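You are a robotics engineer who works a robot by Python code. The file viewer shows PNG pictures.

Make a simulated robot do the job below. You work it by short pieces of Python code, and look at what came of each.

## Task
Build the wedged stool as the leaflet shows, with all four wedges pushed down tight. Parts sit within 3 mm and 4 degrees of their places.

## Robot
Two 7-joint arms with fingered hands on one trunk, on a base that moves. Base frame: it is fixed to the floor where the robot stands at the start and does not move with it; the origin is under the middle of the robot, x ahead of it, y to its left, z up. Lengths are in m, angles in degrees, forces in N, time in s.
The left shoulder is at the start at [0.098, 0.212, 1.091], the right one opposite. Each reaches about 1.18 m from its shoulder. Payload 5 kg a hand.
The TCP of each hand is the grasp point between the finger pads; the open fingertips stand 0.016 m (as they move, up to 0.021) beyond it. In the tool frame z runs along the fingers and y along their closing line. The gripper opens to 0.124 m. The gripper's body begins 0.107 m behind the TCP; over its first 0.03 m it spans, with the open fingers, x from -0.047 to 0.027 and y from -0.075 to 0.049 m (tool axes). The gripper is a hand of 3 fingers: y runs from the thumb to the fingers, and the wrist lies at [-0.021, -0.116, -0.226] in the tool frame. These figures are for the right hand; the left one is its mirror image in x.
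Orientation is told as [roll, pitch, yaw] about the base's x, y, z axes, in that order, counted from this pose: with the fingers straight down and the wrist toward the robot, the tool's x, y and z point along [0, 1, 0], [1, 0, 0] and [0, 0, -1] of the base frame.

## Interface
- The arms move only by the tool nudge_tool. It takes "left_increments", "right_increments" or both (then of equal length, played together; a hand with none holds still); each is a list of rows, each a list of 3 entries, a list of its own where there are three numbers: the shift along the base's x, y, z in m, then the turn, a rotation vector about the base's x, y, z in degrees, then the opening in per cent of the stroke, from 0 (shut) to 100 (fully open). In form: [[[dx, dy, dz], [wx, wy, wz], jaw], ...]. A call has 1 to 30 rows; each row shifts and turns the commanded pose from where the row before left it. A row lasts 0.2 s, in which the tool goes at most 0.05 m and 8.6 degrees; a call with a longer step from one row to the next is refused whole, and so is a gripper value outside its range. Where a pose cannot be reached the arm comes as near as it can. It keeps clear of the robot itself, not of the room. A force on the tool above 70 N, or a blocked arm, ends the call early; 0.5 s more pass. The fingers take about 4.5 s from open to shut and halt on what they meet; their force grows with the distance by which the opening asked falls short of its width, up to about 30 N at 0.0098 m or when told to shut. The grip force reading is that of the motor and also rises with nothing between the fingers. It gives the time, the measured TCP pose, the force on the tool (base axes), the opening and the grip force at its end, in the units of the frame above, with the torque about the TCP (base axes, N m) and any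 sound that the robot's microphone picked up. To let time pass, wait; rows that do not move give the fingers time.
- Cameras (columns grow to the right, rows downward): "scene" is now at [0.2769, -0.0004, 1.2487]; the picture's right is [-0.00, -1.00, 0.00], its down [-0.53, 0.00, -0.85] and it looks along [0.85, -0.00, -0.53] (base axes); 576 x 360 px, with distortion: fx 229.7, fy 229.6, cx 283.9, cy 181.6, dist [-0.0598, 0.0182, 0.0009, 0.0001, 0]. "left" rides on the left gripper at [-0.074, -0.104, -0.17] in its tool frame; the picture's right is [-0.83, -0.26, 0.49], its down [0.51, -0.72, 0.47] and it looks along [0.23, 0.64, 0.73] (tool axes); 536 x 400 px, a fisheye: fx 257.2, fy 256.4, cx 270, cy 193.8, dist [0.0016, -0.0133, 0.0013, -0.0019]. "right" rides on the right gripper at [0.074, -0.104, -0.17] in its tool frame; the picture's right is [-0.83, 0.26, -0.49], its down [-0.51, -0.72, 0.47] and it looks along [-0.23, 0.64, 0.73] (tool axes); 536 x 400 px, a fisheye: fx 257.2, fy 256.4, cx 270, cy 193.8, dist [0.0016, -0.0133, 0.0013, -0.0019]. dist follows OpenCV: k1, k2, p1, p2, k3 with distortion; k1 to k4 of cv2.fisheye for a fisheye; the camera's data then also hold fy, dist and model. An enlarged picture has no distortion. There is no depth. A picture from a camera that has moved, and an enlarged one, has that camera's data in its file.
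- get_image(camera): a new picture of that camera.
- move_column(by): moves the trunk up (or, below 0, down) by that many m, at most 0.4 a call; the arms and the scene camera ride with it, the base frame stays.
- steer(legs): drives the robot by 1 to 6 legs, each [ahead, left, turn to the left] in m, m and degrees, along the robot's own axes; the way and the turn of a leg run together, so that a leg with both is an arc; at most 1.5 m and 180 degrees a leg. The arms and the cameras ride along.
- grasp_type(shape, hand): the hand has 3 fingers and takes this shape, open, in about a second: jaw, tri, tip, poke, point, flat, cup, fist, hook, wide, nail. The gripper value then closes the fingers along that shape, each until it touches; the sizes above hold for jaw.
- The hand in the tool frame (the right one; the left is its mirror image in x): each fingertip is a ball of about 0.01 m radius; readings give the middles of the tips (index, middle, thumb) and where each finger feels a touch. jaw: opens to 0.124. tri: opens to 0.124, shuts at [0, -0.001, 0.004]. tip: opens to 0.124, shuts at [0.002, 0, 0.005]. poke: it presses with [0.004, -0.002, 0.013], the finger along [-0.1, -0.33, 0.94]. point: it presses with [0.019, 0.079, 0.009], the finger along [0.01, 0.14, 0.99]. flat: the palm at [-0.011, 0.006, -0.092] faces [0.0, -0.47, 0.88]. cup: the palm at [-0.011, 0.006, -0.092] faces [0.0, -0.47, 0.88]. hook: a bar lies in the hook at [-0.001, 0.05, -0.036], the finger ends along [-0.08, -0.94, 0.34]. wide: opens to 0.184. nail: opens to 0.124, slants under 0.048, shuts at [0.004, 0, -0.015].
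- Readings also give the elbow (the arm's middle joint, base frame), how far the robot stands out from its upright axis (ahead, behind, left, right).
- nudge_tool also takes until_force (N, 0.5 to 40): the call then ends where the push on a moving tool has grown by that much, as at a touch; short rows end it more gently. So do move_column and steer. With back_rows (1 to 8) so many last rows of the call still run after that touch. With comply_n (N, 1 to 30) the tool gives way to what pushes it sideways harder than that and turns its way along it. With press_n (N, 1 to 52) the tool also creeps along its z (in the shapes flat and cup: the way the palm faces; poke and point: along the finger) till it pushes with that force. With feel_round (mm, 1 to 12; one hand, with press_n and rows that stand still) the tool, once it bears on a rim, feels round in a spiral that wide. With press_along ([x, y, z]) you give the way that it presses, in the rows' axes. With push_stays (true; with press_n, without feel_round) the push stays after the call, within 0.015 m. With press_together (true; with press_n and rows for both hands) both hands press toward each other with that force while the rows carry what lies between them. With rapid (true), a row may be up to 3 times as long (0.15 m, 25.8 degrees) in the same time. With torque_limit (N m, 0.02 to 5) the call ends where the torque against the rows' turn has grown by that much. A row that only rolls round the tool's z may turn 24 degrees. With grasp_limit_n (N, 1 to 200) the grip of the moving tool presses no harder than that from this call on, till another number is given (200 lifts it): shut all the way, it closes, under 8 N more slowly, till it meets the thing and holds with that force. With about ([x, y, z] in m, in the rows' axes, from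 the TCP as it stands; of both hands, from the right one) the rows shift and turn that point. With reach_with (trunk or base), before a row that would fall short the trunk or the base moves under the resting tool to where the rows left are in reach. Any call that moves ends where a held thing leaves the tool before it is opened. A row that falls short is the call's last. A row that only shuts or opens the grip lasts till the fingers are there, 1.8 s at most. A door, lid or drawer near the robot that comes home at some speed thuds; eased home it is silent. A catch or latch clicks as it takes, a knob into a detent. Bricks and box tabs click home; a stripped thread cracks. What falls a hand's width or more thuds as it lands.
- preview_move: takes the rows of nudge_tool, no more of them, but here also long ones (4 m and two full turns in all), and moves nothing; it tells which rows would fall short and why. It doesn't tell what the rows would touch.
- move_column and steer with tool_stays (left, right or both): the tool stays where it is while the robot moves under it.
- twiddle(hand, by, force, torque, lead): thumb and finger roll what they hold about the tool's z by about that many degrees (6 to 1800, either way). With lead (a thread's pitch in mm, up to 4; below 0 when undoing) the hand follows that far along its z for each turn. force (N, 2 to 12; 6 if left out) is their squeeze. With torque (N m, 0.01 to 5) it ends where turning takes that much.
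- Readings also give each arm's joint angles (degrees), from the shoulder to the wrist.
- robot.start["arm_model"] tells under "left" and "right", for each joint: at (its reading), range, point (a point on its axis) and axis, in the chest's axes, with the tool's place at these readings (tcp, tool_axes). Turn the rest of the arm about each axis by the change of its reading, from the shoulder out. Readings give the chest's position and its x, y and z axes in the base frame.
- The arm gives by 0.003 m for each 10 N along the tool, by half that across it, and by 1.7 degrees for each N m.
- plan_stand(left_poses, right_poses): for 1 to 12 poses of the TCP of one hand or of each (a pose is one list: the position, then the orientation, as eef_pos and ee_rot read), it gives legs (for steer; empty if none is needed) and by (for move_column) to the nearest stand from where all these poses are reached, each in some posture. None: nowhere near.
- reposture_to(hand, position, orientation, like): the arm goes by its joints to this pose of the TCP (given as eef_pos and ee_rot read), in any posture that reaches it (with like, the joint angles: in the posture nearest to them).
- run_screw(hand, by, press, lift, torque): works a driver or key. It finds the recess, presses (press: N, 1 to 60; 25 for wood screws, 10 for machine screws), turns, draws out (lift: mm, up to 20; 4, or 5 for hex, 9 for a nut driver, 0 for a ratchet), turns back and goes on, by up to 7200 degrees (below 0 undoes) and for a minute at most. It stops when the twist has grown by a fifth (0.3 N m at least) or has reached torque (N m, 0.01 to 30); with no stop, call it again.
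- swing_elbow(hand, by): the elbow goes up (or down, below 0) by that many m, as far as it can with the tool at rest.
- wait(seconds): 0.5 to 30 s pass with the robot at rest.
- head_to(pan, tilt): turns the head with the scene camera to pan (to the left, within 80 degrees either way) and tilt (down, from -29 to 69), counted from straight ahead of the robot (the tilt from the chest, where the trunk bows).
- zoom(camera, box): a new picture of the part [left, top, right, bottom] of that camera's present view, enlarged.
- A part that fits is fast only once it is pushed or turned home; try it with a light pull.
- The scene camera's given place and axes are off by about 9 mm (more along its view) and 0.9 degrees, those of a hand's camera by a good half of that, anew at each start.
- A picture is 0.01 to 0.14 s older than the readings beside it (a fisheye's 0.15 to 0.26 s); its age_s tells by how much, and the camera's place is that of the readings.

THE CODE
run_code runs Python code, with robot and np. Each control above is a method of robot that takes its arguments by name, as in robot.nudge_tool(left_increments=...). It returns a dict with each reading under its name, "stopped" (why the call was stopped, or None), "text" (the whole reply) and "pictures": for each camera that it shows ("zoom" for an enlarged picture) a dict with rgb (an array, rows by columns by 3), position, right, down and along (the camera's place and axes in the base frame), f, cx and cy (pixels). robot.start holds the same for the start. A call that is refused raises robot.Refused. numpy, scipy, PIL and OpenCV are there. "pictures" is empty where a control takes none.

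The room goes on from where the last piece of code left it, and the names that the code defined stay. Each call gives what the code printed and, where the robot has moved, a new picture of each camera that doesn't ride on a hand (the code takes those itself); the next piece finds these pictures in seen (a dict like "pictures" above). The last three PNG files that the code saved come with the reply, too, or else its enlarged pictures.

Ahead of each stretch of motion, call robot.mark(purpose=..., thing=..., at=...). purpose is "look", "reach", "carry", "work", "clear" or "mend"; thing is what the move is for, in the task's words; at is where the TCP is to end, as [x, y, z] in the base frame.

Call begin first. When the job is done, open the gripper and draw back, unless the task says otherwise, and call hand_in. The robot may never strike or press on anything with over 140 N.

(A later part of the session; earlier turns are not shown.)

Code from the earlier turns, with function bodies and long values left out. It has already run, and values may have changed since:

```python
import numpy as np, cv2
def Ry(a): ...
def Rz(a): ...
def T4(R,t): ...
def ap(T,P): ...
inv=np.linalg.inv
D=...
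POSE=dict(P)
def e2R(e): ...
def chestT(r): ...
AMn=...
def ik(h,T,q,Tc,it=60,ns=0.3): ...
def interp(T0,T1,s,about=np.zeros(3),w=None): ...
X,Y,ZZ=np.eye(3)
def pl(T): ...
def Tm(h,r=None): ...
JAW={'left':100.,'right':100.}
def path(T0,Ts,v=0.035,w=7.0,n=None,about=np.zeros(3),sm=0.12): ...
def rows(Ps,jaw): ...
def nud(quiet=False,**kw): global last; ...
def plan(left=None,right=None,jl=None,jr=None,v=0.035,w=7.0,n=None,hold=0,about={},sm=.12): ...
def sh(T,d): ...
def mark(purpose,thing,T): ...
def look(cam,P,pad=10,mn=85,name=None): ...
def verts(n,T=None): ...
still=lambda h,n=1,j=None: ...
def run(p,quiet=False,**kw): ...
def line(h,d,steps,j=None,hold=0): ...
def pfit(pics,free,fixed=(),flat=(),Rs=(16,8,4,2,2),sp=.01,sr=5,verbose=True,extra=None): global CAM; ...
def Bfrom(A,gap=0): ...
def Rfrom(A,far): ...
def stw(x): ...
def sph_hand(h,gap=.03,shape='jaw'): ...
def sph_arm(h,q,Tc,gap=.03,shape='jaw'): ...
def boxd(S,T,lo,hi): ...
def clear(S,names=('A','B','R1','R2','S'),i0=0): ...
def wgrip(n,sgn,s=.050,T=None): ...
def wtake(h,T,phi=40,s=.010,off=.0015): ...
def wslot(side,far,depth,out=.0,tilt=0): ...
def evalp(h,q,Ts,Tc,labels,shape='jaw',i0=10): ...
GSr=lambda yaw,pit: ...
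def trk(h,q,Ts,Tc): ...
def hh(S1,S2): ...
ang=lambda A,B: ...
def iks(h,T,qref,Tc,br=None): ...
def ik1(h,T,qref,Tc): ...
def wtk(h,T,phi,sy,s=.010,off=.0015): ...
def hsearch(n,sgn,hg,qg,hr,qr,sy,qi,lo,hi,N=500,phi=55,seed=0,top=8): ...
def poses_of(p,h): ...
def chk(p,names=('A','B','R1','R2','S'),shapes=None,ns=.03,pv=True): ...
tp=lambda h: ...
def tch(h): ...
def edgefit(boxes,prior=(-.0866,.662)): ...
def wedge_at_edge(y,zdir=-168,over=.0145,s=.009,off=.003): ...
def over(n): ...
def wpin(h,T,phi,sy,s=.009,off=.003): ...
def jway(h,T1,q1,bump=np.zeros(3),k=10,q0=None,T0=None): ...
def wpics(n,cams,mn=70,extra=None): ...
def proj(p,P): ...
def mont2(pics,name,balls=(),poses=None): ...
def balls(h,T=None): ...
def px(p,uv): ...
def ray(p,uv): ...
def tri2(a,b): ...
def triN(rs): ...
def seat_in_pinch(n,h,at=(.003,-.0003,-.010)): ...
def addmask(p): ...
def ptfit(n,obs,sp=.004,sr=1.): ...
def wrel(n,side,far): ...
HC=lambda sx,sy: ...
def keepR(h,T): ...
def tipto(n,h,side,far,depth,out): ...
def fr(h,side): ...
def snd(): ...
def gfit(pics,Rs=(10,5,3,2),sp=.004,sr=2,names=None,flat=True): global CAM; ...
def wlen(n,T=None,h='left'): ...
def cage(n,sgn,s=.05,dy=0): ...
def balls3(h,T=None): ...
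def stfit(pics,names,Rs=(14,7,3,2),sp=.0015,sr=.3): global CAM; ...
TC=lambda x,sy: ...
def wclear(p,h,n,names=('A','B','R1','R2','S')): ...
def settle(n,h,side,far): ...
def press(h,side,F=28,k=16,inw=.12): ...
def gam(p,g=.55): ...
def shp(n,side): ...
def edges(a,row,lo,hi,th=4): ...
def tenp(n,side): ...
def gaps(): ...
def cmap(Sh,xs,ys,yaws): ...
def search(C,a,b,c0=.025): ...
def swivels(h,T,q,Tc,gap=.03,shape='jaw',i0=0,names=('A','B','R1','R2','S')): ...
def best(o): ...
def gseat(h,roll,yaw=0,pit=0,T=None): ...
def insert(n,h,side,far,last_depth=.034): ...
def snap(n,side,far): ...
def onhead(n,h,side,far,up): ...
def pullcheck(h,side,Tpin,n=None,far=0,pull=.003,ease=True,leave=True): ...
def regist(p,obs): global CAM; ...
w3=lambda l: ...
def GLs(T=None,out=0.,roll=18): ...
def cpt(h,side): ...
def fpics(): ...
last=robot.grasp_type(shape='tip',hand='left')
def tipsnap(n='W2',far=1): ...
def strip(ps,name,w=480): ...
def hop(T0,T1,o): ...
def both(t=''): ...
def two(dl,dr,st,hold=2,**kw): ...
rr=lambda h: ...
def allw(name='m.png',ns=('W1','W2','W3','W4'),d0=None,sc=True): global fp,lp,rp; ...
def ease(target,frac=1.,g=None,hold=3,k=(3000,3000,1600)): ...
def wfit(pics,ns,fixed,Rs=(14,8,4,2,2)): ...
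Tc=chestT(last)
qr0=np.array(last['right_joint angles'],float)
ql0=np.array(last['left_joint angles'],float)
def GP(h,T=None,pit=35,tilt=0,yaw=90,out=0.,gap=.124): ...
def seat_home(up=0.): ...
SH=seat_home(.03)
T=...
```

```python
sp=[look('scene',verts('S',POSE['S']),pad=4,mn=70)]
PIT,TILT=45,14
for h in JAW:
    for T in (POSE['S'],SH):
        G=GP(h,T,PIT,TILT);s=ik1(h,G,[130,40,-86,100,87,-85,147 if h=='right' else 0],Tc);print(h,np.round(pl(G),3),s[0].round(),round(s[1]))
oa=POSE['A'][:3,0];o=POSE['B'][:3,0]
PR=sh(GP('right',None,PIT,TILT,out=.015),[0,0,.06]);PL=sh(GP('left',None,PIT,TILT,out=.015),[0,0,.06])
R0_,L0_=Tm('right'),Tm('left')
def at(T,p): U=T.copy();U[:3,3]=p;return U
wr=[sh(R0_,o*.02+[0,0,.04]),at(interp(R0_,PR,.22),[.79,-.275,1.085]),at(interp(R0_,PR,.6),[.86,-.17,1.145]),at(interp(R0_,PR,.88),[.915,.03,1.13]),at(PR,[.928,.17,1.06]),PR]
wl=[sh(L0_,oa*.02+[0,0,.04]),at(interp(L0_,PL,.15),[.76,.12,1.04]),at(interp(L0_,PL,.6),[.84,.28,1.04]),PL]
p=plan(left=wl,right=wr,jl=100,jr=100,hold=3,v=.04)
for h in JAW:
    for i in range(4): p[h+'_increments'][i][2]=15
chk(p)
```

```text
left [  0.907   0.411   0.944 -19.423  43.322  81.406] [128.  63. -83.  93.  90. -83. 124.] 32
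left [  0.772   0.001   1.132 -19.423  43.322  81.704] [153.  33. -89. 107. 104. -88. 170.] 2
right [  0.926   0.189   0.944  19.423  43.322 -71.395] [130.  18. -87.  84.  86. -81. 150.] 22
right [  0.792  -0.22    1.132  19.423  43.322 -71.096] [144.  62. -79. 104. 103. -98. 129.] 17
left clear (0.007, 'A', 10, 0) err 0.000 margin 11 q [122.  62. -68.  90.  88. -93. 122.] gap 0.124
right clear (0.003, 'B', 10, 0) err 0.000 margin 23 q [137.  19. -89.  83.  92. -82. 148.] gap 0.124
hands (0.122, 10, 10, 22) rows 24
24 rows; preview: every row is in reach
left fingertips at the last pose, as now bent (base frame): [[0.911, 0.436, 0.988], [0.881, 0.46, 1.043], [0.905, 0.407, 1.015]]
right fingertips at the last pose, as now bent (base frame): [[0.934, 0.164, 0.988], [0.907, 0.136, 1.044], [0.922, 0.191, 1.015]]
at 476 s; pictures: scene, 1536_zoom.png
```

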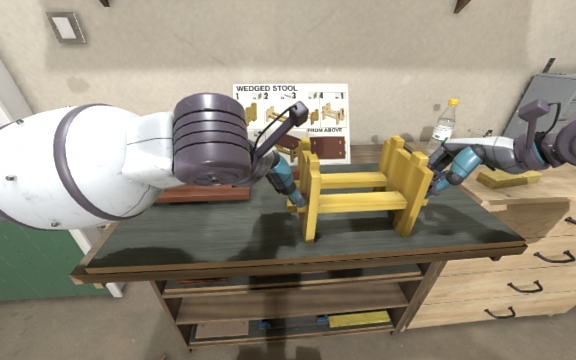

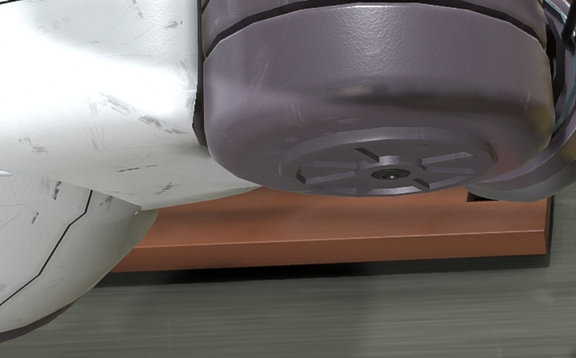

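```python
PL=sh(GLs(out=.02),[0,0,.04])
wl=[sh(L0_,oa*.02+[0,0,.04]),at(interp(L0_,PL,.15),[.76,.12,1.03]),at(interp(L0_,PL,.65),[.85,.33,1.0]),PL]
p=plan(left=wl,right=wr,jl=100,jr=100,hold=0,v=.038)
for h in JAW:
    for i in range(5): p[h+'_increments'][i][2]=15
chk(p)
# per-row clearance of the right arm
Tc=chestT(last);q=qr0.copy();g=.018
for i,(T,j) in enumerate(poses_of(p,'right')):
    q,e,m,P=ik('right',T,q,Tc,8,.03);g+=np.clip(j*.00124-g,-.011,.011);S=sph_arm('right',q,Tc,g,'tip');print(i,T[:3,3].round(3),clear(S),clear(S,i0=19),P[3].round(2),q.round())
```

```text
left clear (0.007, 'A', 10, 0) err 0.000 margin 10 q [116.  71. -71.  95.  79. -60.  41.] gap 0.107
right clear (0.003, 'B', 10, 0) err 0.000 margin 23 q [137.  19. -89.  83.  92. -82. 148.] gap 0.107
hands (0.218, 17, 10, 17) rows 21
21 rows; preview: every row is in reach
left fingertips at the last pose, as now bent (base frame): [[0.931, 0.483, 0.93], [0.902, 0.511, 0.984], [0.891, 0.478, 0.93]]
right fingertips at the last pose, as now bent (base frame): [[0.935, 0.164, 0.988], [0.908, 0.136, 1.044], [0.922, 0.191, 1.015]]
0 [ 0.762 -0.251  0.986] (0.003, 'B', 10) (0.144, 'tab', 12) [ 0.27 -0.63  1.1 ] [132.  83. -87. 121.  88. -49.  60.]
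1 [ 0.765 -0.262  1.01 ] (0.014, 'B', 10) (0.169, 'tab', 12) [ 0.27 -0.63  1.11] [133.  83. -85. 120.  91. -52.  59.]
2 [ 0.773 -0.269  1.04 ] (0.021, 'B', 10) (0.192, 'B', 19) [ 0.28 -0.63  1.11] [135.  81. -84. 118.  92. -57.  63.]
3 [ 0.784 -0.271  1.068] (0.024, 'B', 10) (0.207, 'B', 19) [ 0.3  -0.63  1.12] [137.  78. -82. 115.  93. -64.  69.]
4 [ 0.798 -0.261  1.09 ] (0.028, 'B', 10) (0.214, 'B', 19) [ 0.33 -0.62  1.13] [139.  75. -81. 112.  93. -69.  77.]
5 [ 0.815 -0.238  1.106] (0.031, 'B', 0) (0.215, 'B', 19) [ 0.37 -0.6   1.15] [141.  70. -81. 110.  92. -74.  85.]
6 [ 0.832 -0.212  1.121] (0.036, 'B', 0) (0.219, 'B', 19) [ 0.4  -0.58  1.16] [142.  65. -81. 107.  92. -78.  94.]
7 [ 0.849 -0.186  1.135] (0.048, 'B', 0) (0.222, 'B', 21) [ 0.43 -0.56  1.18] [143.  60. -81. 103.  93. -82. 101.]
8 [ 0.863 -0.155  1.142] (0.062, 'B', 0) (0.212, 'B', 21) [ 0.46 -0.54  1.19] [144.  55. -82. 101.  93. -84. 107.]
9 [ 0.874 -0.121  1.141] (0.073, 'B', 7) (0.2, 'B', 21) [ 0.49 -0.51  1.2 ] [144.  51. -82.  99.  94. -86. 113.]
10 [ 0.883 -0.085  1.139] (0.086, 'B', 8) (0.19, 'B', 22) [ 0.51 -0.49  1.21] [144.  47. -83.  97.  94. -86. 118.]
11 [ 0.893 -0.049  1.136] (0.097, 'A', 10) (0.181, 'B', 23) [ 0.53 -0.46  1.21] [144.  43. -83.  94.  94. -87. 123.]
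12 [ 0.903 -0.013  1.133] (0.087, 'A', 0) (0.173, 'B', 23) [ 0.55 -0.43  1.22] [144.  38. -84.  92.  95. -88. 128.]
13 [0.912 0.022 1.128] (0.077, 'A', 0) (0.169, 'B', 23) [ 0.57 -0.4   1.22] [144.  34. -84.  89.  95. -88. 132.]
14 [0.917 0.056 1.117] (0.071, 'A', 7) (0.163, 'B', 23) [ 0.59 -0.38  1.22] [143.  30. -85.  87.  95. -88. 136.]
15 [0.92  0.089 1.101] (0.061, 'A', 7) (0.157, 'B', 23) [ 0.6  -0.35  1.22] [142.  27. -85.  85.  95. -87. 139.]
16 [0.923 0.122 1.084] (0.056, 'A', 8) (0.146, 'B', 25) [ 0.61 -0.33  1.21] [141.  24. -86.  84.  95. -87. 142.]
17 [0.926 0.152 1.066] (0.062, 'A', 8) (0.128, 'B', 26) [ 0.62 -0.3   1.21] [140.  21. -87.  82.  94. -86. 145.]
18 [0.928 0.17  1.039] (0.065, 'A', 9) (0.112, 'B', 26) [ 0.63 -0.29  1.2 ] [139.  19. -87.  82.  93. -84. 147.]
19 [0.928 0.174 1.013] (0.055, 'S', 0) (0.098, 'B', 25) [ 0.63 -0.29  1.18] [137.  19. -88.  82.  92. -83. 148.]
20 [0.928 0.174 1.004] (0.046, 'S', 0) (0.092, 'A', 21) [ 0.63 -0.29  1.18] [137.  19. -89.  83.  92. -82. 148.]
at 476 s; pictures: scene
```

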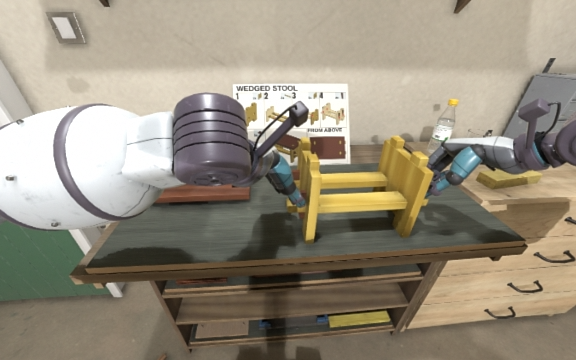

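```python
wr=[sh(R0_,o*.022+[0,0,.04]),at(interp(R0_,PR,.2),[.79,-.28,1.098]),at(interp(R0_,PR,.6),[.86,-.17,1.15]),at(interp(R0_,PR,.88),[.915,.03,1.13]),at(PR,[.928,.17,1.06]),PR]
p=plan(left=wl,right=wr,jl=100,jr=100,hold=0,v=.038)
for h in JAW:
    for i in range(6): p[h+'_increments'][i][2]=15
mark('reach','seat',GP('right',None,PIT,TILT))
run(p,quiet=True)
for h in JAW: print(h,np.round(pl(Tm(h)),3),last[h+'_joint angles'],last[h+'_elbow'],last[h+'_contact_force'])
if not last['stopped']:
    for h in JAW: last=robot.grasp_type(shape='jaw',hand=h);JAW[h]=100
    tch('left');tch('right')
    lp=[look('left',verts('S',POSE['S']),pad=10)];rp=[look('right',verts('S',POSE['S']),pad=10)];sp=[look('scene',verts('S',POSE['S']),pad=4)];mont2(lp+rp+sp,'m.png',balls3('left')+balls3('right'))
```

```text
left [  0.908   0.484   0.934 -18.      0.      9.7  ] [115.4, 70.5, -71.3, 95.5, 78.8, -59.6, 41.7] [0.3704, 0.6999, 1.0736] [-0.7, -0.6, 0.0]
right [  0.927   0.174   1.006  19.3    43.3   -71.2  ] [138.9, 19.5, -92.3, 82.7, 94.5, -79.5, 147.6] [0.6261, -0.2895, 1.1982] [0.1, 0.7, -0.4]
 tips [[-0.0094, 0.0714, 0.0038], [0.0165, 0.0721, 0.0052], [-0.0003, -0.0729, 0.0023]] touch None gap 0.1186 gf 0.0 F None [0.0, -0.3, 0.7] p [0.9079, 0.4841, 0.9337] t 483.5
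 tips [[0.0092, 0.0709, 0.0046], [-0.0156, 0.067, 0.0047], [0.0, -0.0721, 0.002]] touch None gap 0.1142 gf 0.1 F None [0.3, 0.1, -0.9] p [0.926, 0.1724, 1.0042] t 483.5
at 485 s; pictures: scene, m.png
```

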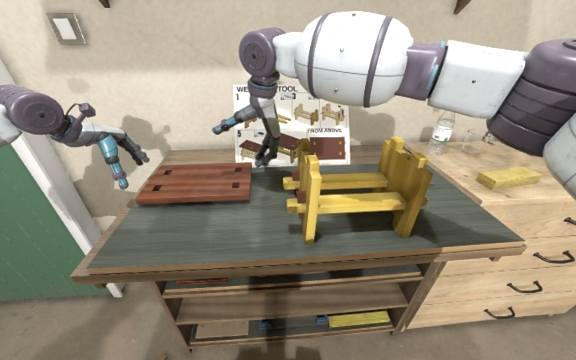

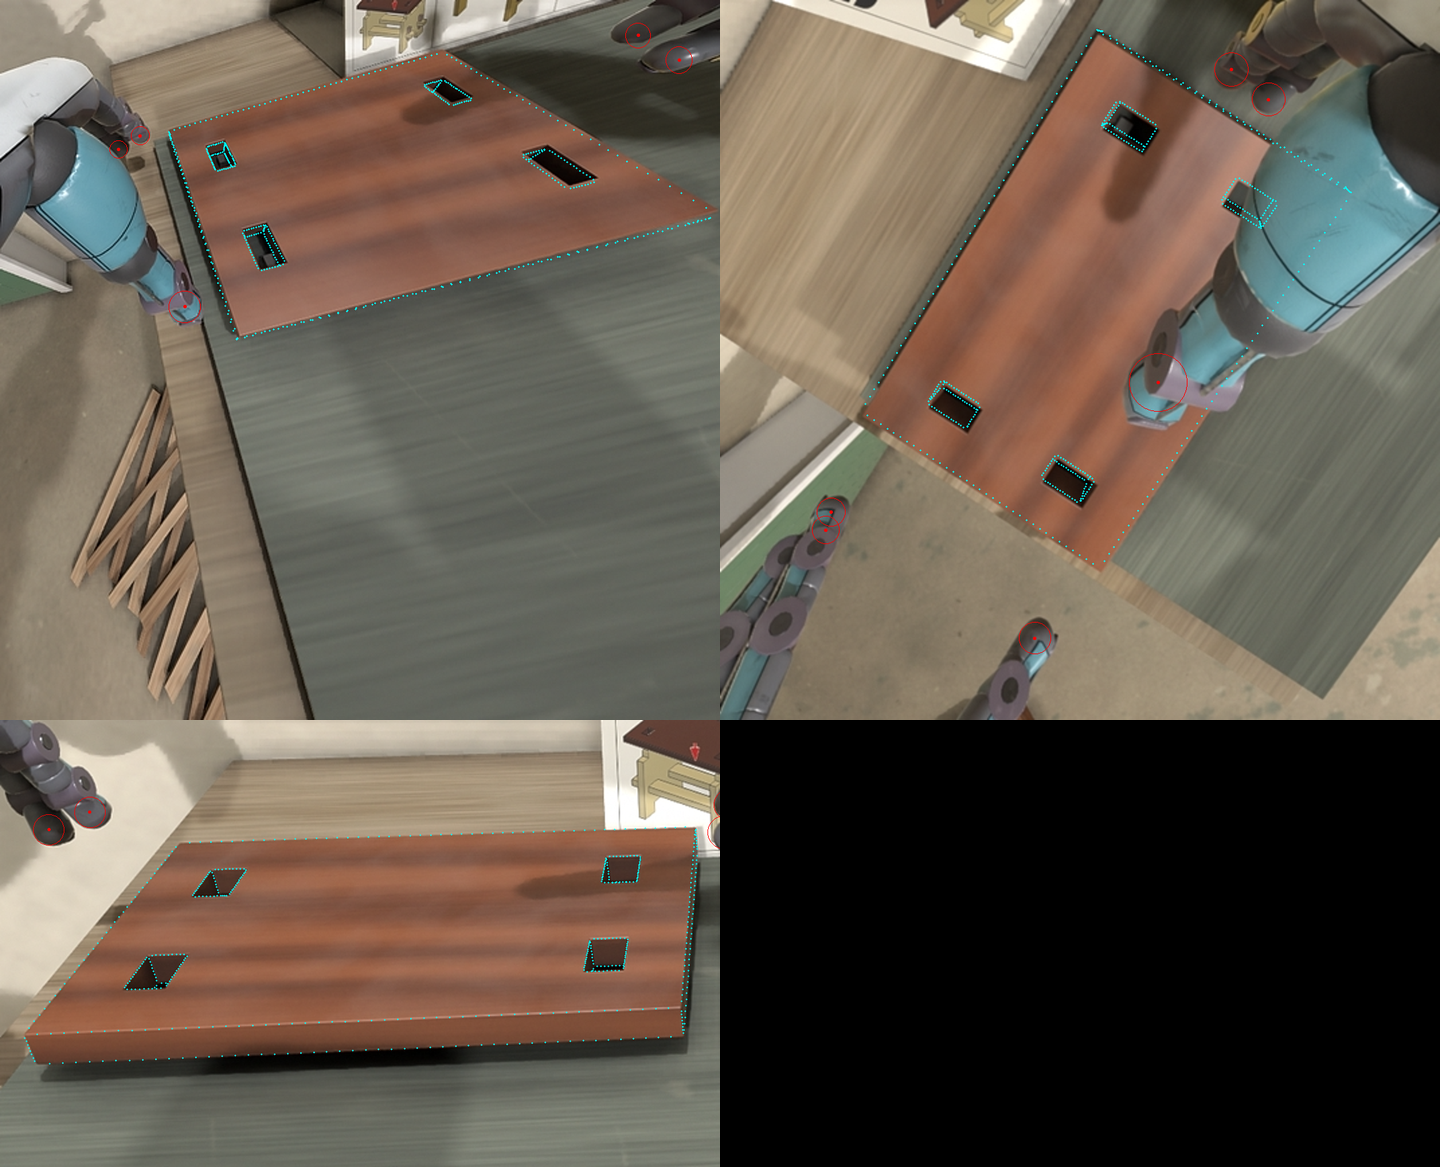

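```python
Tvl=stfit(lp,['S']);Tvr=stfit(rp,['S'])
def corr(h,Tv_,G): 
    T=Tm(h);R=T[:3,:3]@Tv_[:3,:3].T;return T4(R@G[:3,:3],G[:3,3]+.7*(T[:3,3]-Tv_[:3,3]))
GL=corr('left',Tvl,GLs(out=.004));GR=corr('right',Tvr,GP('right',None,PIT,TILT,out=.004))
p=plan(left=[sh(GL,POSE['S'][:3,0]*.006+[0,0,.012]),GL],right=[sh(GR,-POSE['S'][:3,0]*.005+[0,0,.012]),GR],jl=60,jr=100,v=.015,hold=3);chk(p,('A','B','R1','R2'))
run(p,quiet=True);tch('left');tch('right');print(last['right_elbow'])
lp=[look('left',verts('S',POSE['S']),pad=10)];rp=[look('right',verts('S',POSE['S']),pad=10)];Tvl=stfit(lp,['S']);Tvr=stfit(rp,['S'])
def inS(h,T): return [(ap(inv(POSE['S']),c)*1000).round(1) for c,r in balls3(h,T)]
print(inS('left',Tvl),inS('right',Tvr))
sp=[look('scene',ap(POSE['S'],[[sg*.16,-.06,0],[sg*.15,.06,0.02]]),pad=10,mn=60) for sg in(1,-1)]
mont2(lp+rp+sp,'m.png',balls3('left',Tvl)+balls3('right',Tvr))
```

```text
fit: l/S 359/381 0.19
tool by vision - reading [ 1.  -0.4 -1.5] [ 0.08  0.3  -0.18]
fit: r/S 204/367 0.11
tool by vision - reading [ 2.6  0.9 -0.6] [-0.05 -0.16 -0.19]
left clear (0.059, 'tab', 12, 6) err 0.000 margin 47 q [113.  70. -72.  97.  76. -56.  44.] gap 0.074
right clear (0.047, 'A', 21, 6) err 0.000 margin 22 q [135.  19. -94.  84.  91. -76. 150.] gap 0.124
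hands (0.209, 17, 10, 6) rows 10
10 rows; preview: every row is in reach
left fingertips at the last pose, as now bent (base frame): [[0.985, 0.471, 0.895], [0.982, 0.494, 0.886], [0.841, 0.456, 0.893]]
right fingertips at the last pose, as now bent (base frame): [[0.952, 0.141, 0.895], [0.928, 0.139, 0.888], [0.91, 0.238, 0.993]]
 tips [[-0.0083, 0.0473, 0.0052], [0.0155, 0.0472, 0.0051], [0.0001, -0.0467, 0.0047]] touch None gap 0.0755 gf 0.1 F [-0.39, -0.02, 0.0] [0.3, -0.3, -1.0] p [0.9138, 0.4686, 0.8946] t 489.3
 tips [[0.0092, 0.0709, 0.0046], [-0.0161, 0.0717, 0.0055], [0.0, -0.0721, 0.002]] touch None gap 0.1165 gf 0.1 F [0.07, -0.07, 0.18] [-0.5, -0.1, -0.1] p [0.928, 0.1869, 0.9453] t 489.3
[0.6353, -0.2837, 1.1675]
fit: l/S 347/361 0.14
tool by vision - reading [-0.3  0.4 -1.9] [ 0.05  0.12 -0.02]
fit: r/S 236/363 0.14
tool by vision - reading [ 0.7  0.1 -0.7] [-0.19 -0.09 -0.01]
[array([162.6, -49.8,  -0.5]), array([185.2, -48. ,  -7.8]), array([163.4,  44.5,  -2.9])] [array([-161.2,  -14. ,    4.3]), array([-160.9,   10.3,   -3. ]), array([-61.3,  19.3, 101.5])]
at 492 s; pictures: scene, m.png
```

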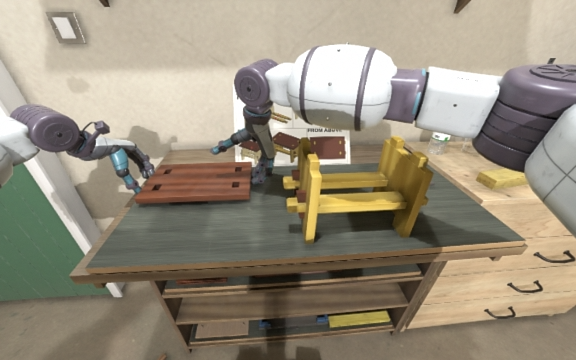

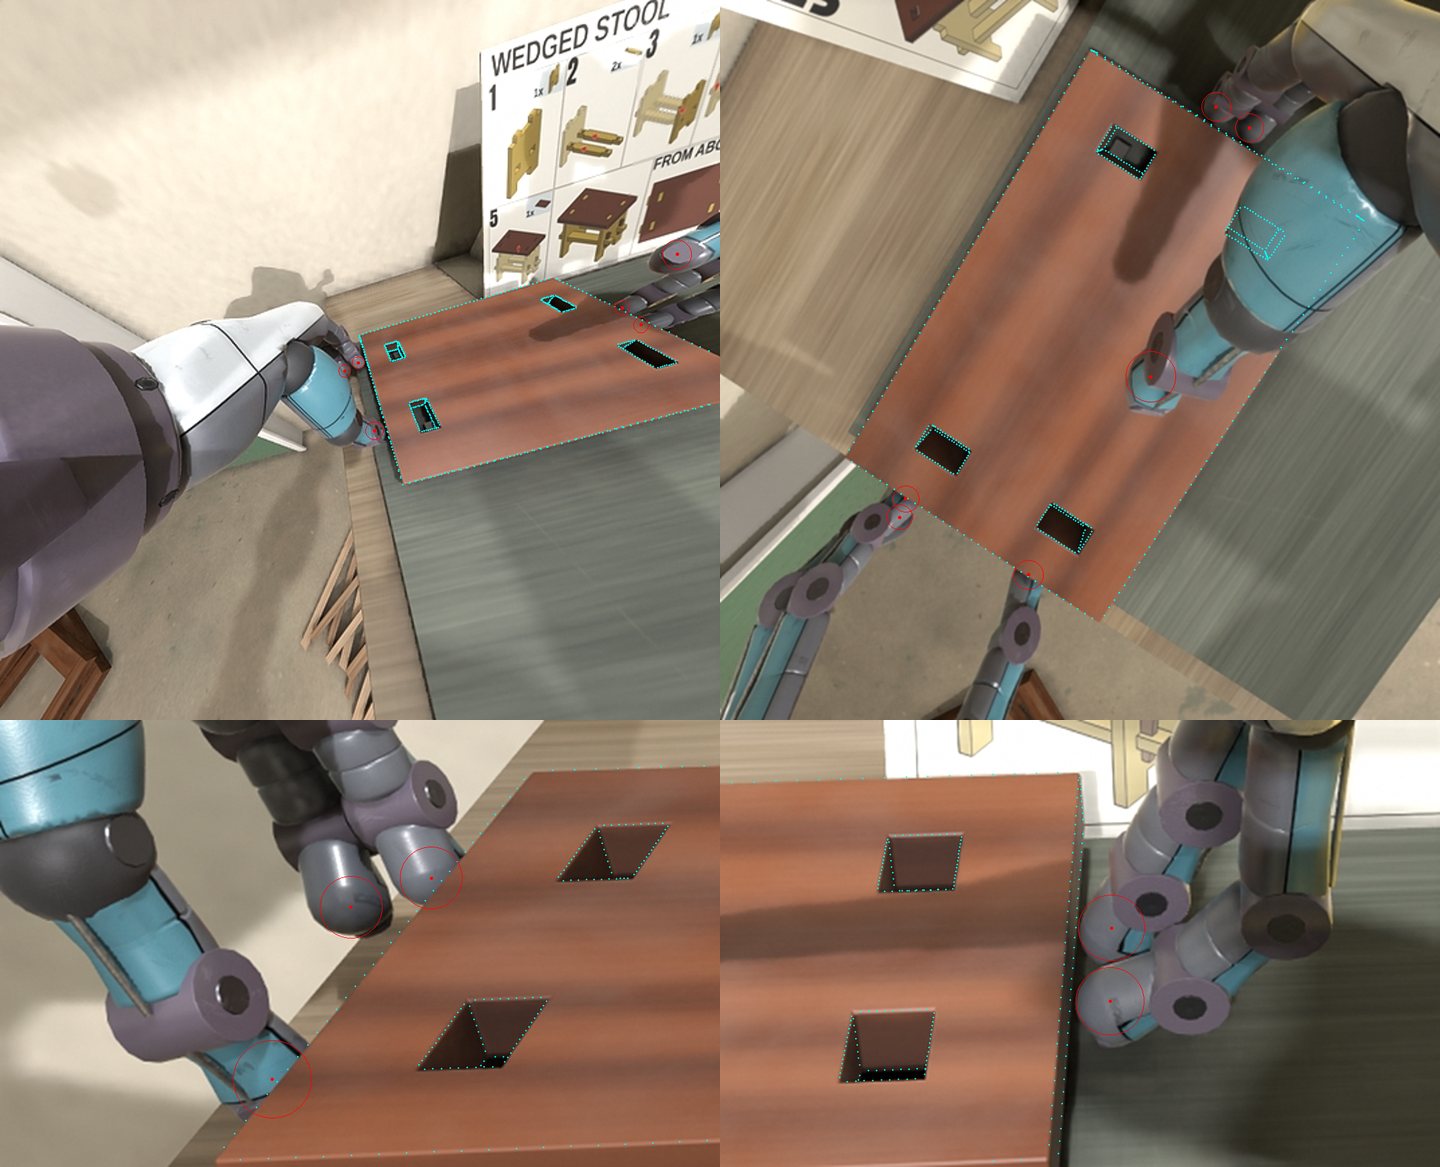

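```python
u=POSE['S'][:3,0].copy()
def sq(t=''):
    for h in JAW:
        F=np.array(last.get(h+'_mean force',last[h+'_contact_force']));print(t,h,'F(seat)',(POSE['S'][:3,:3].T@F).round(1),'M',last[h+'_moment'],'tips',(np.array(last[h+'_fingertips'])*1000).round(1).tolist(),'touch',cpt(h,'S'),np.round(pl(Tm(h)),4).tolist())
    snd()
mark('reach','seat',sh(Tm('right'),u*.008))
nud(quiet=True,grasp_limit_n=200,left_increments=line('left',-u+ZZ*.25,[.002,.002])+line('left',-u,[.003,.003],hold=3),right_increments=line('right',u,[.0012,.0012,.003,.003],hold=3));sq()
```

```text
left F(seat) [ 8.2 -0.2 -0.6] M [-0.01, 0.02, 0.12] tips [[-8.3, 47.3, 5.2], [15.5, 47.2, 5.1], [0.6, -47.7, 2.8]] touch [array([149.5, -51.9,  -0.3]), None, array([149.9,  46.3,   1.6])] [0.914, 0.4629, 0.896, -18.1, -0.4, 10.0]
 right F(seat) [-6.5 -0.2  1.4] M [-0.41, -0.03, -0.04] tips [[7.6, 72.2, 3.6], [-15.5, 73.1, 3.7], [0.0, -72.1, 2.0]] touch [array([-149.8,  -11.5,    3. ]), array([-150. ,   11.7,   -3.6]), None] [0.9269, 0.1932, 0.9439, 19.1, 42.6, -72.1]
at 494 s; pictures: scene
```

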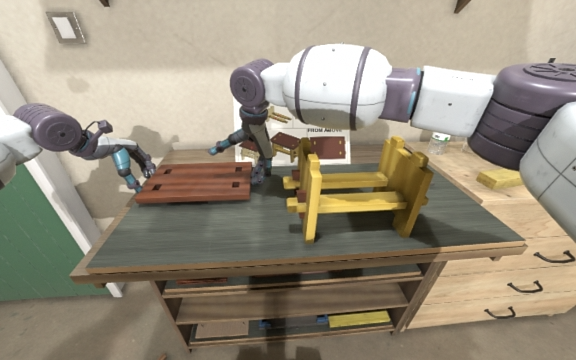

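```python
nud(quiet=True,left_increments=line('left',-u,[.0035,.0035],hold=2),right_increments=line('right',u,[.004,.004],hold=2));sq()
Fl=np.array(last['left_mean force'])@u;Fr=-np.array(last['right_mean force'])@u
if min(Fl,Fr)>12 and all(sum(t is not None for t in last[h+'_touch'])>=2 for h in JAW):
    mark('carry','seat',GP('right',seat_home(),PIT,TILT))
    nud(quiet=True,left_increments=line('left',ZZ,[.002,.004,.006],hold=3),right_increments=line('right',ZZ,[.002,.004,.006],hold=3));S0=POSE['S'].copy();POSE['S']=sh(S0,[0,0,.010]);sq('up')
    lp=[look('left',verts('S',POSE['S']),pad=10)];rp=[look('right',verts('S',POSE['S']),pad=10)];sp=[look('scene',verts('S',POSE['S']),pad=12)];pfit(lp+rp+sp,['S']);mont2(lp+rp+sp,'m.png');print(cpt('left','S'),cpt('right','S'))
```

```text
left F(seat) [18.8 -0.1  0.6] M [0.05, 0.14, 0.3] tips [[-4.2, 45.9, 4.6], [15.6, 46.1, 5.5], [5.3, -43.5, 3.0]] touch [array([148.9, -51.7,  -1.6]), None, array([150.1,  40.7,   0.6])] [0.9162, 0.4594, 0.8963, -17.9, -0.5, 10.5]
 right F(seat) [-18.8   0.6  -0.8] M [-0.83, 0.02, -0.3] tips [[8.5, 71.0, 3.5], [-15.1, 74.1, 3.9], [0.0, -72.1, 2.0]] touch [array([-149.8,  -10.8,    5.4]), array([-149.6,   12.5,   -1.5]), None] [0.9263, 0.1947, 0.9448, 18.5, 41.7, -73.2]
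up left F(seat) [19.5 -0.7 -3.1] M [0.15, 0.02, 0.32] tips [[-5.2, 46.7, 4.4], [15.6, 46.1, 5.5], [6.7, -44.1, 3.3]] touch [array([152.9, -52.9,  -0.9]), None, array([152.4,  40.1,  -0.6])] [0.9162, 0.4612, 0.9057, -17.6, -0.2, 10.5]
up right F(seat) [-19.5   0.9  -2.4] M [-0.86, 0.02, -0.24] tips [[8.9, 70.4, 4.1], [-15.2, 73.4, 4.9], [0.0, -72.1, 2.0]] touch [array([-148.2,  -11.4,    7.2]), array([-147.8,   12. ,   -0.8]), None] [0.9271, 0.195, 0.9558, 18.6, 41.7, -73.1]
fit: l/S 305/332 0.12 r/S 226/365 0.14 s/S 316/369 0.21
S moved mm [0.3 2.2 1. ] deg [-0.65 -0.93 -0.08] sd [0.2 0.2 0.2] [0.03 0.04 0.03]
  st left [-0.6  0.7  0. ] [-0.05 -0.02  0.09]
  st right [-0.1 -1.   0.4] [0.17 0.02 0.03]
  st scene [-0.  -0.1 -0.2] [ 0.03 -0.03  0.01]
[array([150.8, -52.2,  -0.8]), None, array([150.2,  40.8,   1. ])] [array([-150.4,  -11.3,    4.2]), array([-149.9,   12.3,   -3.5]), None]
at 501 s; pictures: scene, m.png
```

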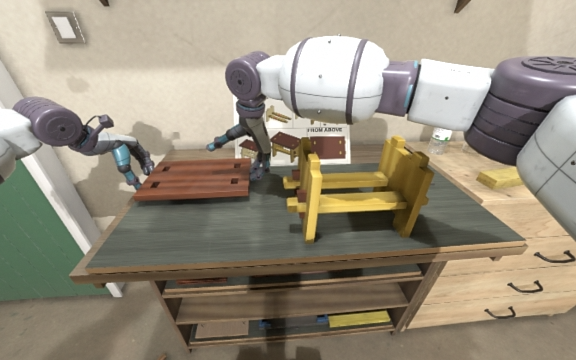

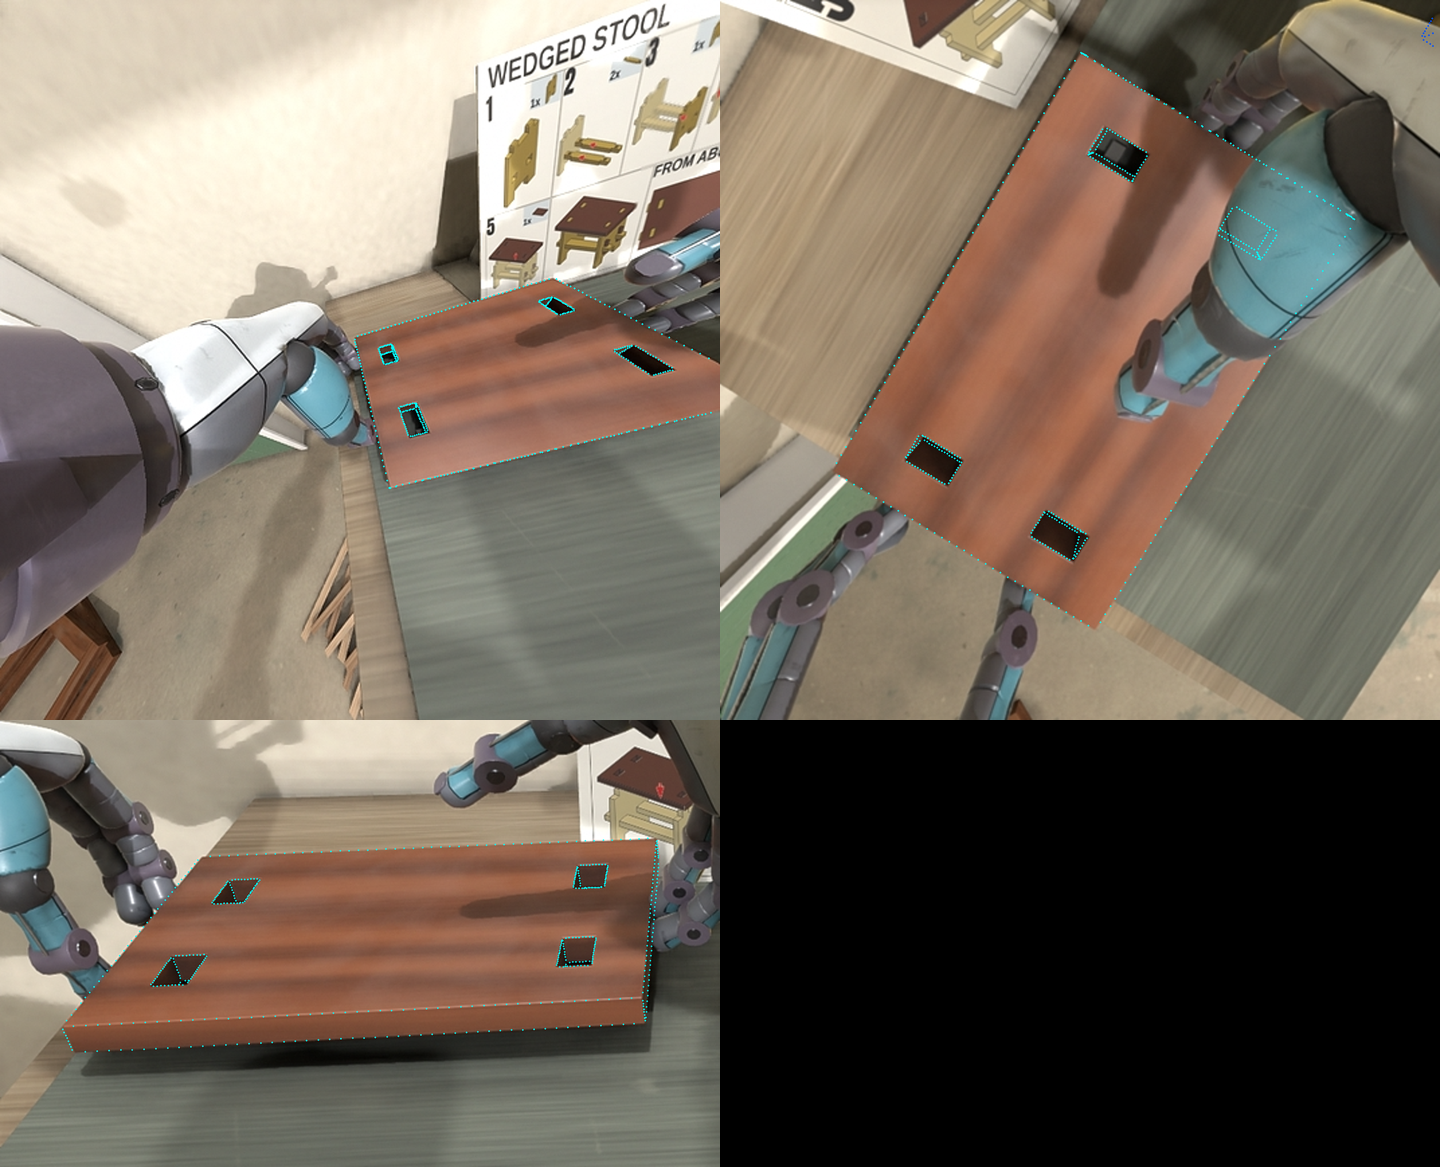

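```python
fp=fpics();gfit(fp);pfit(fp,['A','B'],['R1','R2'],Rs=(3,2,2),sp=.0005,sr=.3);gaps()
def seat_rows(Ts,v=.02,n=None,hold=3,sm=.12):
    S0=POSE['S'];P=path(S0,Ts,v,3,n,np.zeros(3),sm);out={}
    for h in JAW:
        rel=inv(S0)@Tm(h);out[h+'_increments']=rows([T@rel for T in P],JAW[h])+still(h,hold)
    return out,P
SH=seat_home(.034);S0=POSE['S'].copy()
p,P=seat_rows([at(S0,[.92,.295,1.02]),at(interp(S0,SH,.3),[.895,.22,1.105]),at(interp(S0,SH,.8),[.815,-.04,1.112]),SH],v=.023,hold=3,sm=.2);chk(p,('A','B','R1','R2'))
print(np.array([T[:3,3] for T in P]).round(3)[::2])
Tc=chestT(last);q=np.array(last['right_joint angles'],float)
for i,(T,j) in enumerate(poses_of(p,'right')):
    q,e,m,Pq=ik('right',T,q,Tc,8,.03)
    if i%3==0: print(i,clear(sph_arm('right',q,Tc,.124,'jaw'),('A','B')),round(m))
```

```text
fit: s/A 230/256 0.41 s/B 93/113 0.36 s/R1 117/127 0.43 s/R2 108/140 0.24 s/A 56/65 0.45 s/B 234/273 0.36 s/R1 73/73 0.27 s/R2 85/104 0.24 s/A 189/202 0.45 s/B 189/214 0.43 s/R1 116/127 0.42 s/R2 132/162 0.30
frame moved [-0.  -1.1  0. ] [-0.   -0.   -0.06]
fit: s/A 231/256 0.28 s/B 91/112 0.17 s/R1 121/134 0.35 s/R2 110/140 0.22 s/A 60/67 0.30 s/B 235/273 0.27 s/R1 79/80 0.22 s/R2 84/104 0.25 s/A 189/202 0.26 s/B 190/214 0.28 s/R1 122/134 0.38 s/R2 129/162 0.32
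A moved mm [-0.3 -0.1  0.2] deg [ 0.27 -0.12  0.01] sd [0.3 0.1 0.2] [0.03 0.07 0.04]
B moved mm [ 0.2 -0.5 -0.4] deg [0.47 0.19 0.  ] sd [0.2 0.1 0.1] [0.04 0.04 0.04]
  st scene [0.1 0.1 0.1] [-0.04  0.04  0.  ]
R1 A gap at corners [1.22 0.97 1.4  1.15] across,up 0.57 -0.57
R1 B gap at corners [0.37 0.28 0.26 0.17] across,up 0.81 -0.27
R2 A gap at corners [0.82 0.52 0.88 0.58] across,up -0.54 -0.41
R2 B gap at corners [0.9  0.85 0.9  0.86] across,up -0.21 -0.22
side spacing at tenons, feet [218.73 218.85 222.28 222.39]
left clear (0.03, 'A', 10, 27) err 0.000 margin 23 q [136.  38. -74. 118.  70. -92.  94.] gap 0.074
right clear (0.029, 'B', 0, 25) err 0.000 margin 17 q [147.  61. -83. 103. 104. -98. 130.] gap 0.124
hands (0.187, 17, 11, 1) rows 31
31 rows; preview: every row is in reach
left fingertips at the last pose, as now bent (base frame): [[0.826, 0.041, 1.088], [0.821, 0.059, 1.081], [0.734, 0.034, 1.087]]
right fingertips at the last pose, as now bent (base frame): [[0.817, -0.255, 1.087], [0.794, -0.258, 1.079], [0.776, -0.161, 1.185]]
[[ 0.927  0.303  0.902]
 [ 0.925  0.302  0.924]
 [ 0.923  0.299  0.969]
 [ 0.92   0.293  1.013]
 [ 0.912  0.27   1.049]
 [ 0.902  0.241  1.081]
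 [ 0.891  0.207  1.104]
 [ 0.878  0.164  1.106]
 [ 0.865  0.121  1.108]
 [ 0.851  0.078  1.109]
 [ 0.838  0.035  1.11 ]
 [ 0.825 -0.008  1.111]
 [ 0.811 -0.051  1.107]
 [ 0.798 -0.091  1.091]
 [ 0.792 -0.111  1.083]]
0 (0.063, 'A', 21) 21
3 (0.079, 'A', 9) 22
6 (0.079, 'A', 7) 24
9 (0.063, 'A', 6) 23
12 (0.053, 'A', 5) 22
15 (0.049, 'A', 5) 21
18 (0.087, 'B', 6) 20
21 (0.048, 'B', 6) 18
24 (0.031, 'B', 0) 17
27 (0.036, 'B', 5) 17
30 (0.036, 'B', 5) 17
at 506 s; pictures: scene, 1574_zoom.png, 1576_zoom.png, 1578_zoom.png
```

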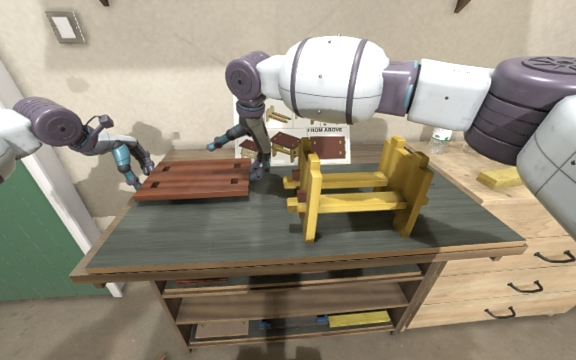

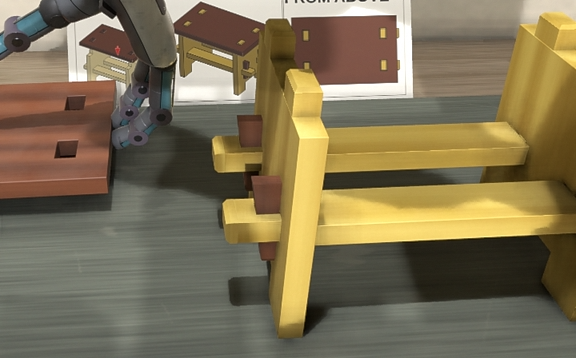

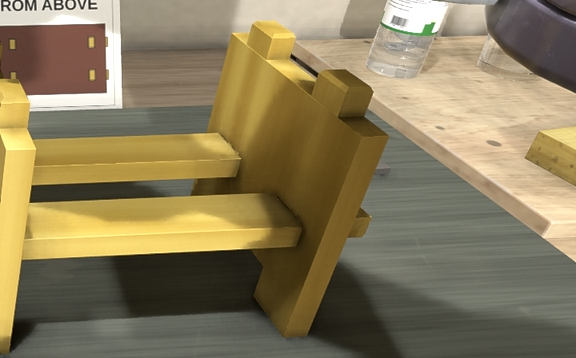

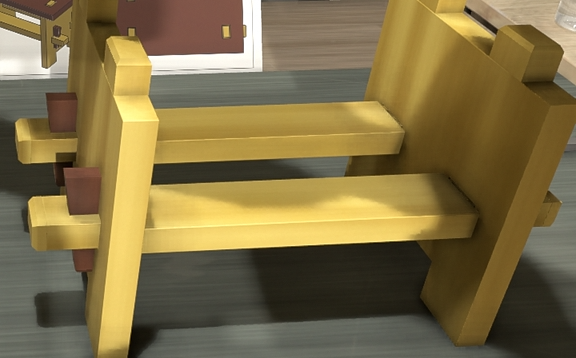

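```python
for k in p: p[k]=p[k][:30]
run(p,quiet=True);POSE['S']=SH.copy();sq()
for h in JAW: print(last[h+'_joint angles'],last[h+'_elbow'])
def spics():
    V=np.r_[verts('S',POSE['S'])];hl=lambda sx,sy:ap(POSE['S'],[[sx*D['sx']+a,sy*D['sy']+b,0] for a in(-.02,.02) for b in(-.025,.025)])
    L=[look('left',V,pad=10),look('left',hl(1,1),pad=10),look('left',hl(1,-1),pad=10)];R=[look('right',V,pad=10),look('right',hl(-1,-1),pad=10)]
    S=[look('scene',np.r_[V,verts('A',POSE['A']),verts('B',POSE['B'])],pad=5),look('scene',np.r_[hl(1,1),hl(1,-1),ap(POSE['A'],[[0,.085,.12]])],pad=8,mn=70),look('scene',np.r_[hl(-1,1),hl(-1,-1),ap(POSE['B'],[[0,-.085,.12]])],pad=8,mn=70)]
    return L,R,S
lp,rp,sp=spics();mont2(lp+rp+sp,'m.png')
```

```text
left F(seat) [22.8 -0.9 -3.2] M [0.11, 0.03, 0.23] tips [[-4.1, 46.9, 3.1], [15.6, 46.1, 5.5], [7.6, -44.3, 3.0]] touch [array([148.2, -53.1,   1.3]), None, array([149.9,  39.7,   2. ])] [0.7813, 0.0442, 1.0905, -17.1, 0.6, 11.3]
 right F(seat) [-23.    1.1  -3.2] M [-1.06, -0.06, -0.31] tips [[8.9, 70.4, 4.1], [-16.5, 70.9, 4.3], [0.0, -72.1, 2.0]] touch [array([-151.5,   -9.6,    4.7]), array([-151. ,   14.6,   -3.2]), None] [0.7922, -0.221, 1.1349, 17.5, 42.6, -73.4]
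[134.7, 37.2, -72.7, 117.3, 69.4, -92.5, 94.3] [0.5749, 0.5212, 1.1649]
[148.6, 61.4, -85.1, 103.4, 104.2, -97.2, 129.5] [0.4141, -0.5642, 1.196]
at 518 s; pictures: scene
```

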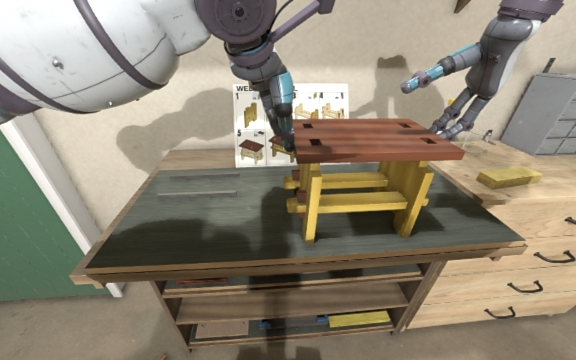

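```python
def holes():
    out=[]
    for s,sx,ys in(('A',1,(1,-1)),('B',-1,(-1,1))):
        for y,sy in zip(ys,(1,-1)):
            t=ap(inv(POSE['S']),ap(POSE[s],[0,y*D['ty'],D['H']+D['th']]))-[sx*D['sx'],sy*D['sy'],-D['ST']/2];out.append(t);print(s,'near' if sy>0 else 'far','tenon top - hole bottom (along, across, up) mm',(t*1000).round(2))
    return np.array(out)
pfit(lp+rp+sp,['S'],['A','B','R1','R2'],Rs=(16,8,4,2,2),sp=.004,sr=2);holes()
mont2(lp+rp+sp[1:2],'m.png')
```

```text
fit: l/S 287/334 0.20 l/A 22/28 0.32 l/S 33/56 0.49 l/A 14/14 0.15 l/S 35/56 0.41 l/A 14/14 0.13 r/S 229/367 0.20 r/B 10/59 0.37 r/R1 24/24 0.11 r/R2 9/24 0.62 r/S 27/70 0.50 r/B 7/38 0.27 r/R1 22/24 0.25 s/S 280/348 0.17 s/A 133/140 0.28 s/B 123/148 0.33 s/R1 122/134 0.27 s/R2 132/162 0.25 s/S 106/172 0.24 s/A 69/73 0.39 s/R1 108/124 0.36 s/R2 69/80 0.42 s/S 171/174 0.28 s/B 81/82 0.43 s/R1 49/49 0.19 s/R2 29/30 0.41
S moved mm [-0.3 -2.4 -0.6] deg [ 0.13 -0.44 -0.98] sd [0.1 0.  0. ] [0.02 0.02 0.02]
  st left [1.  0.8 0.2] [-0.08  0.08  0.01]
  st left [1.1 1.2 0.2] [-0.07  0.08  0.17]
  st right [ 0.9 -1.3 -1. ] [0.13 0.13 0.01]
  st scene [0.1 0.3 0. ] [-0.03  0.02 -0.02]
  st scene [ 0.2  0.2 -0. ] [-0.06  0.04 -0.01]
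A near tenon top - hole bottom (along, across, up) mm [  0.84   1.66 -12.75]
A far tenon top - hole bottom (along, across, up) mm [  1.85   1.51 -13.16]
B near tenon top - hole bottom (along, across, up) mm [  2.65  -2.16 -13.24]
B far tenon top - hole bottom (along, across, up) mm [  3.79  -2.31 -14.27]
at 518 s; pictures: none, as the robot has not moved
```

View m.png

```text
The path m.png is not an absolute path, it should start with `/`. Maybe you meant /m.png?
```

```python
import os;print(os.path.abspath('m.png'),os.path.getsize('m.png'));mont2(lp[:2]+rp,'m1.png');mont2(sp[1:],'m2.png')
```

```text
/workdir/runs/start0/m.png 2915271
at 518 s; pictures: m1.png, m2.png
```

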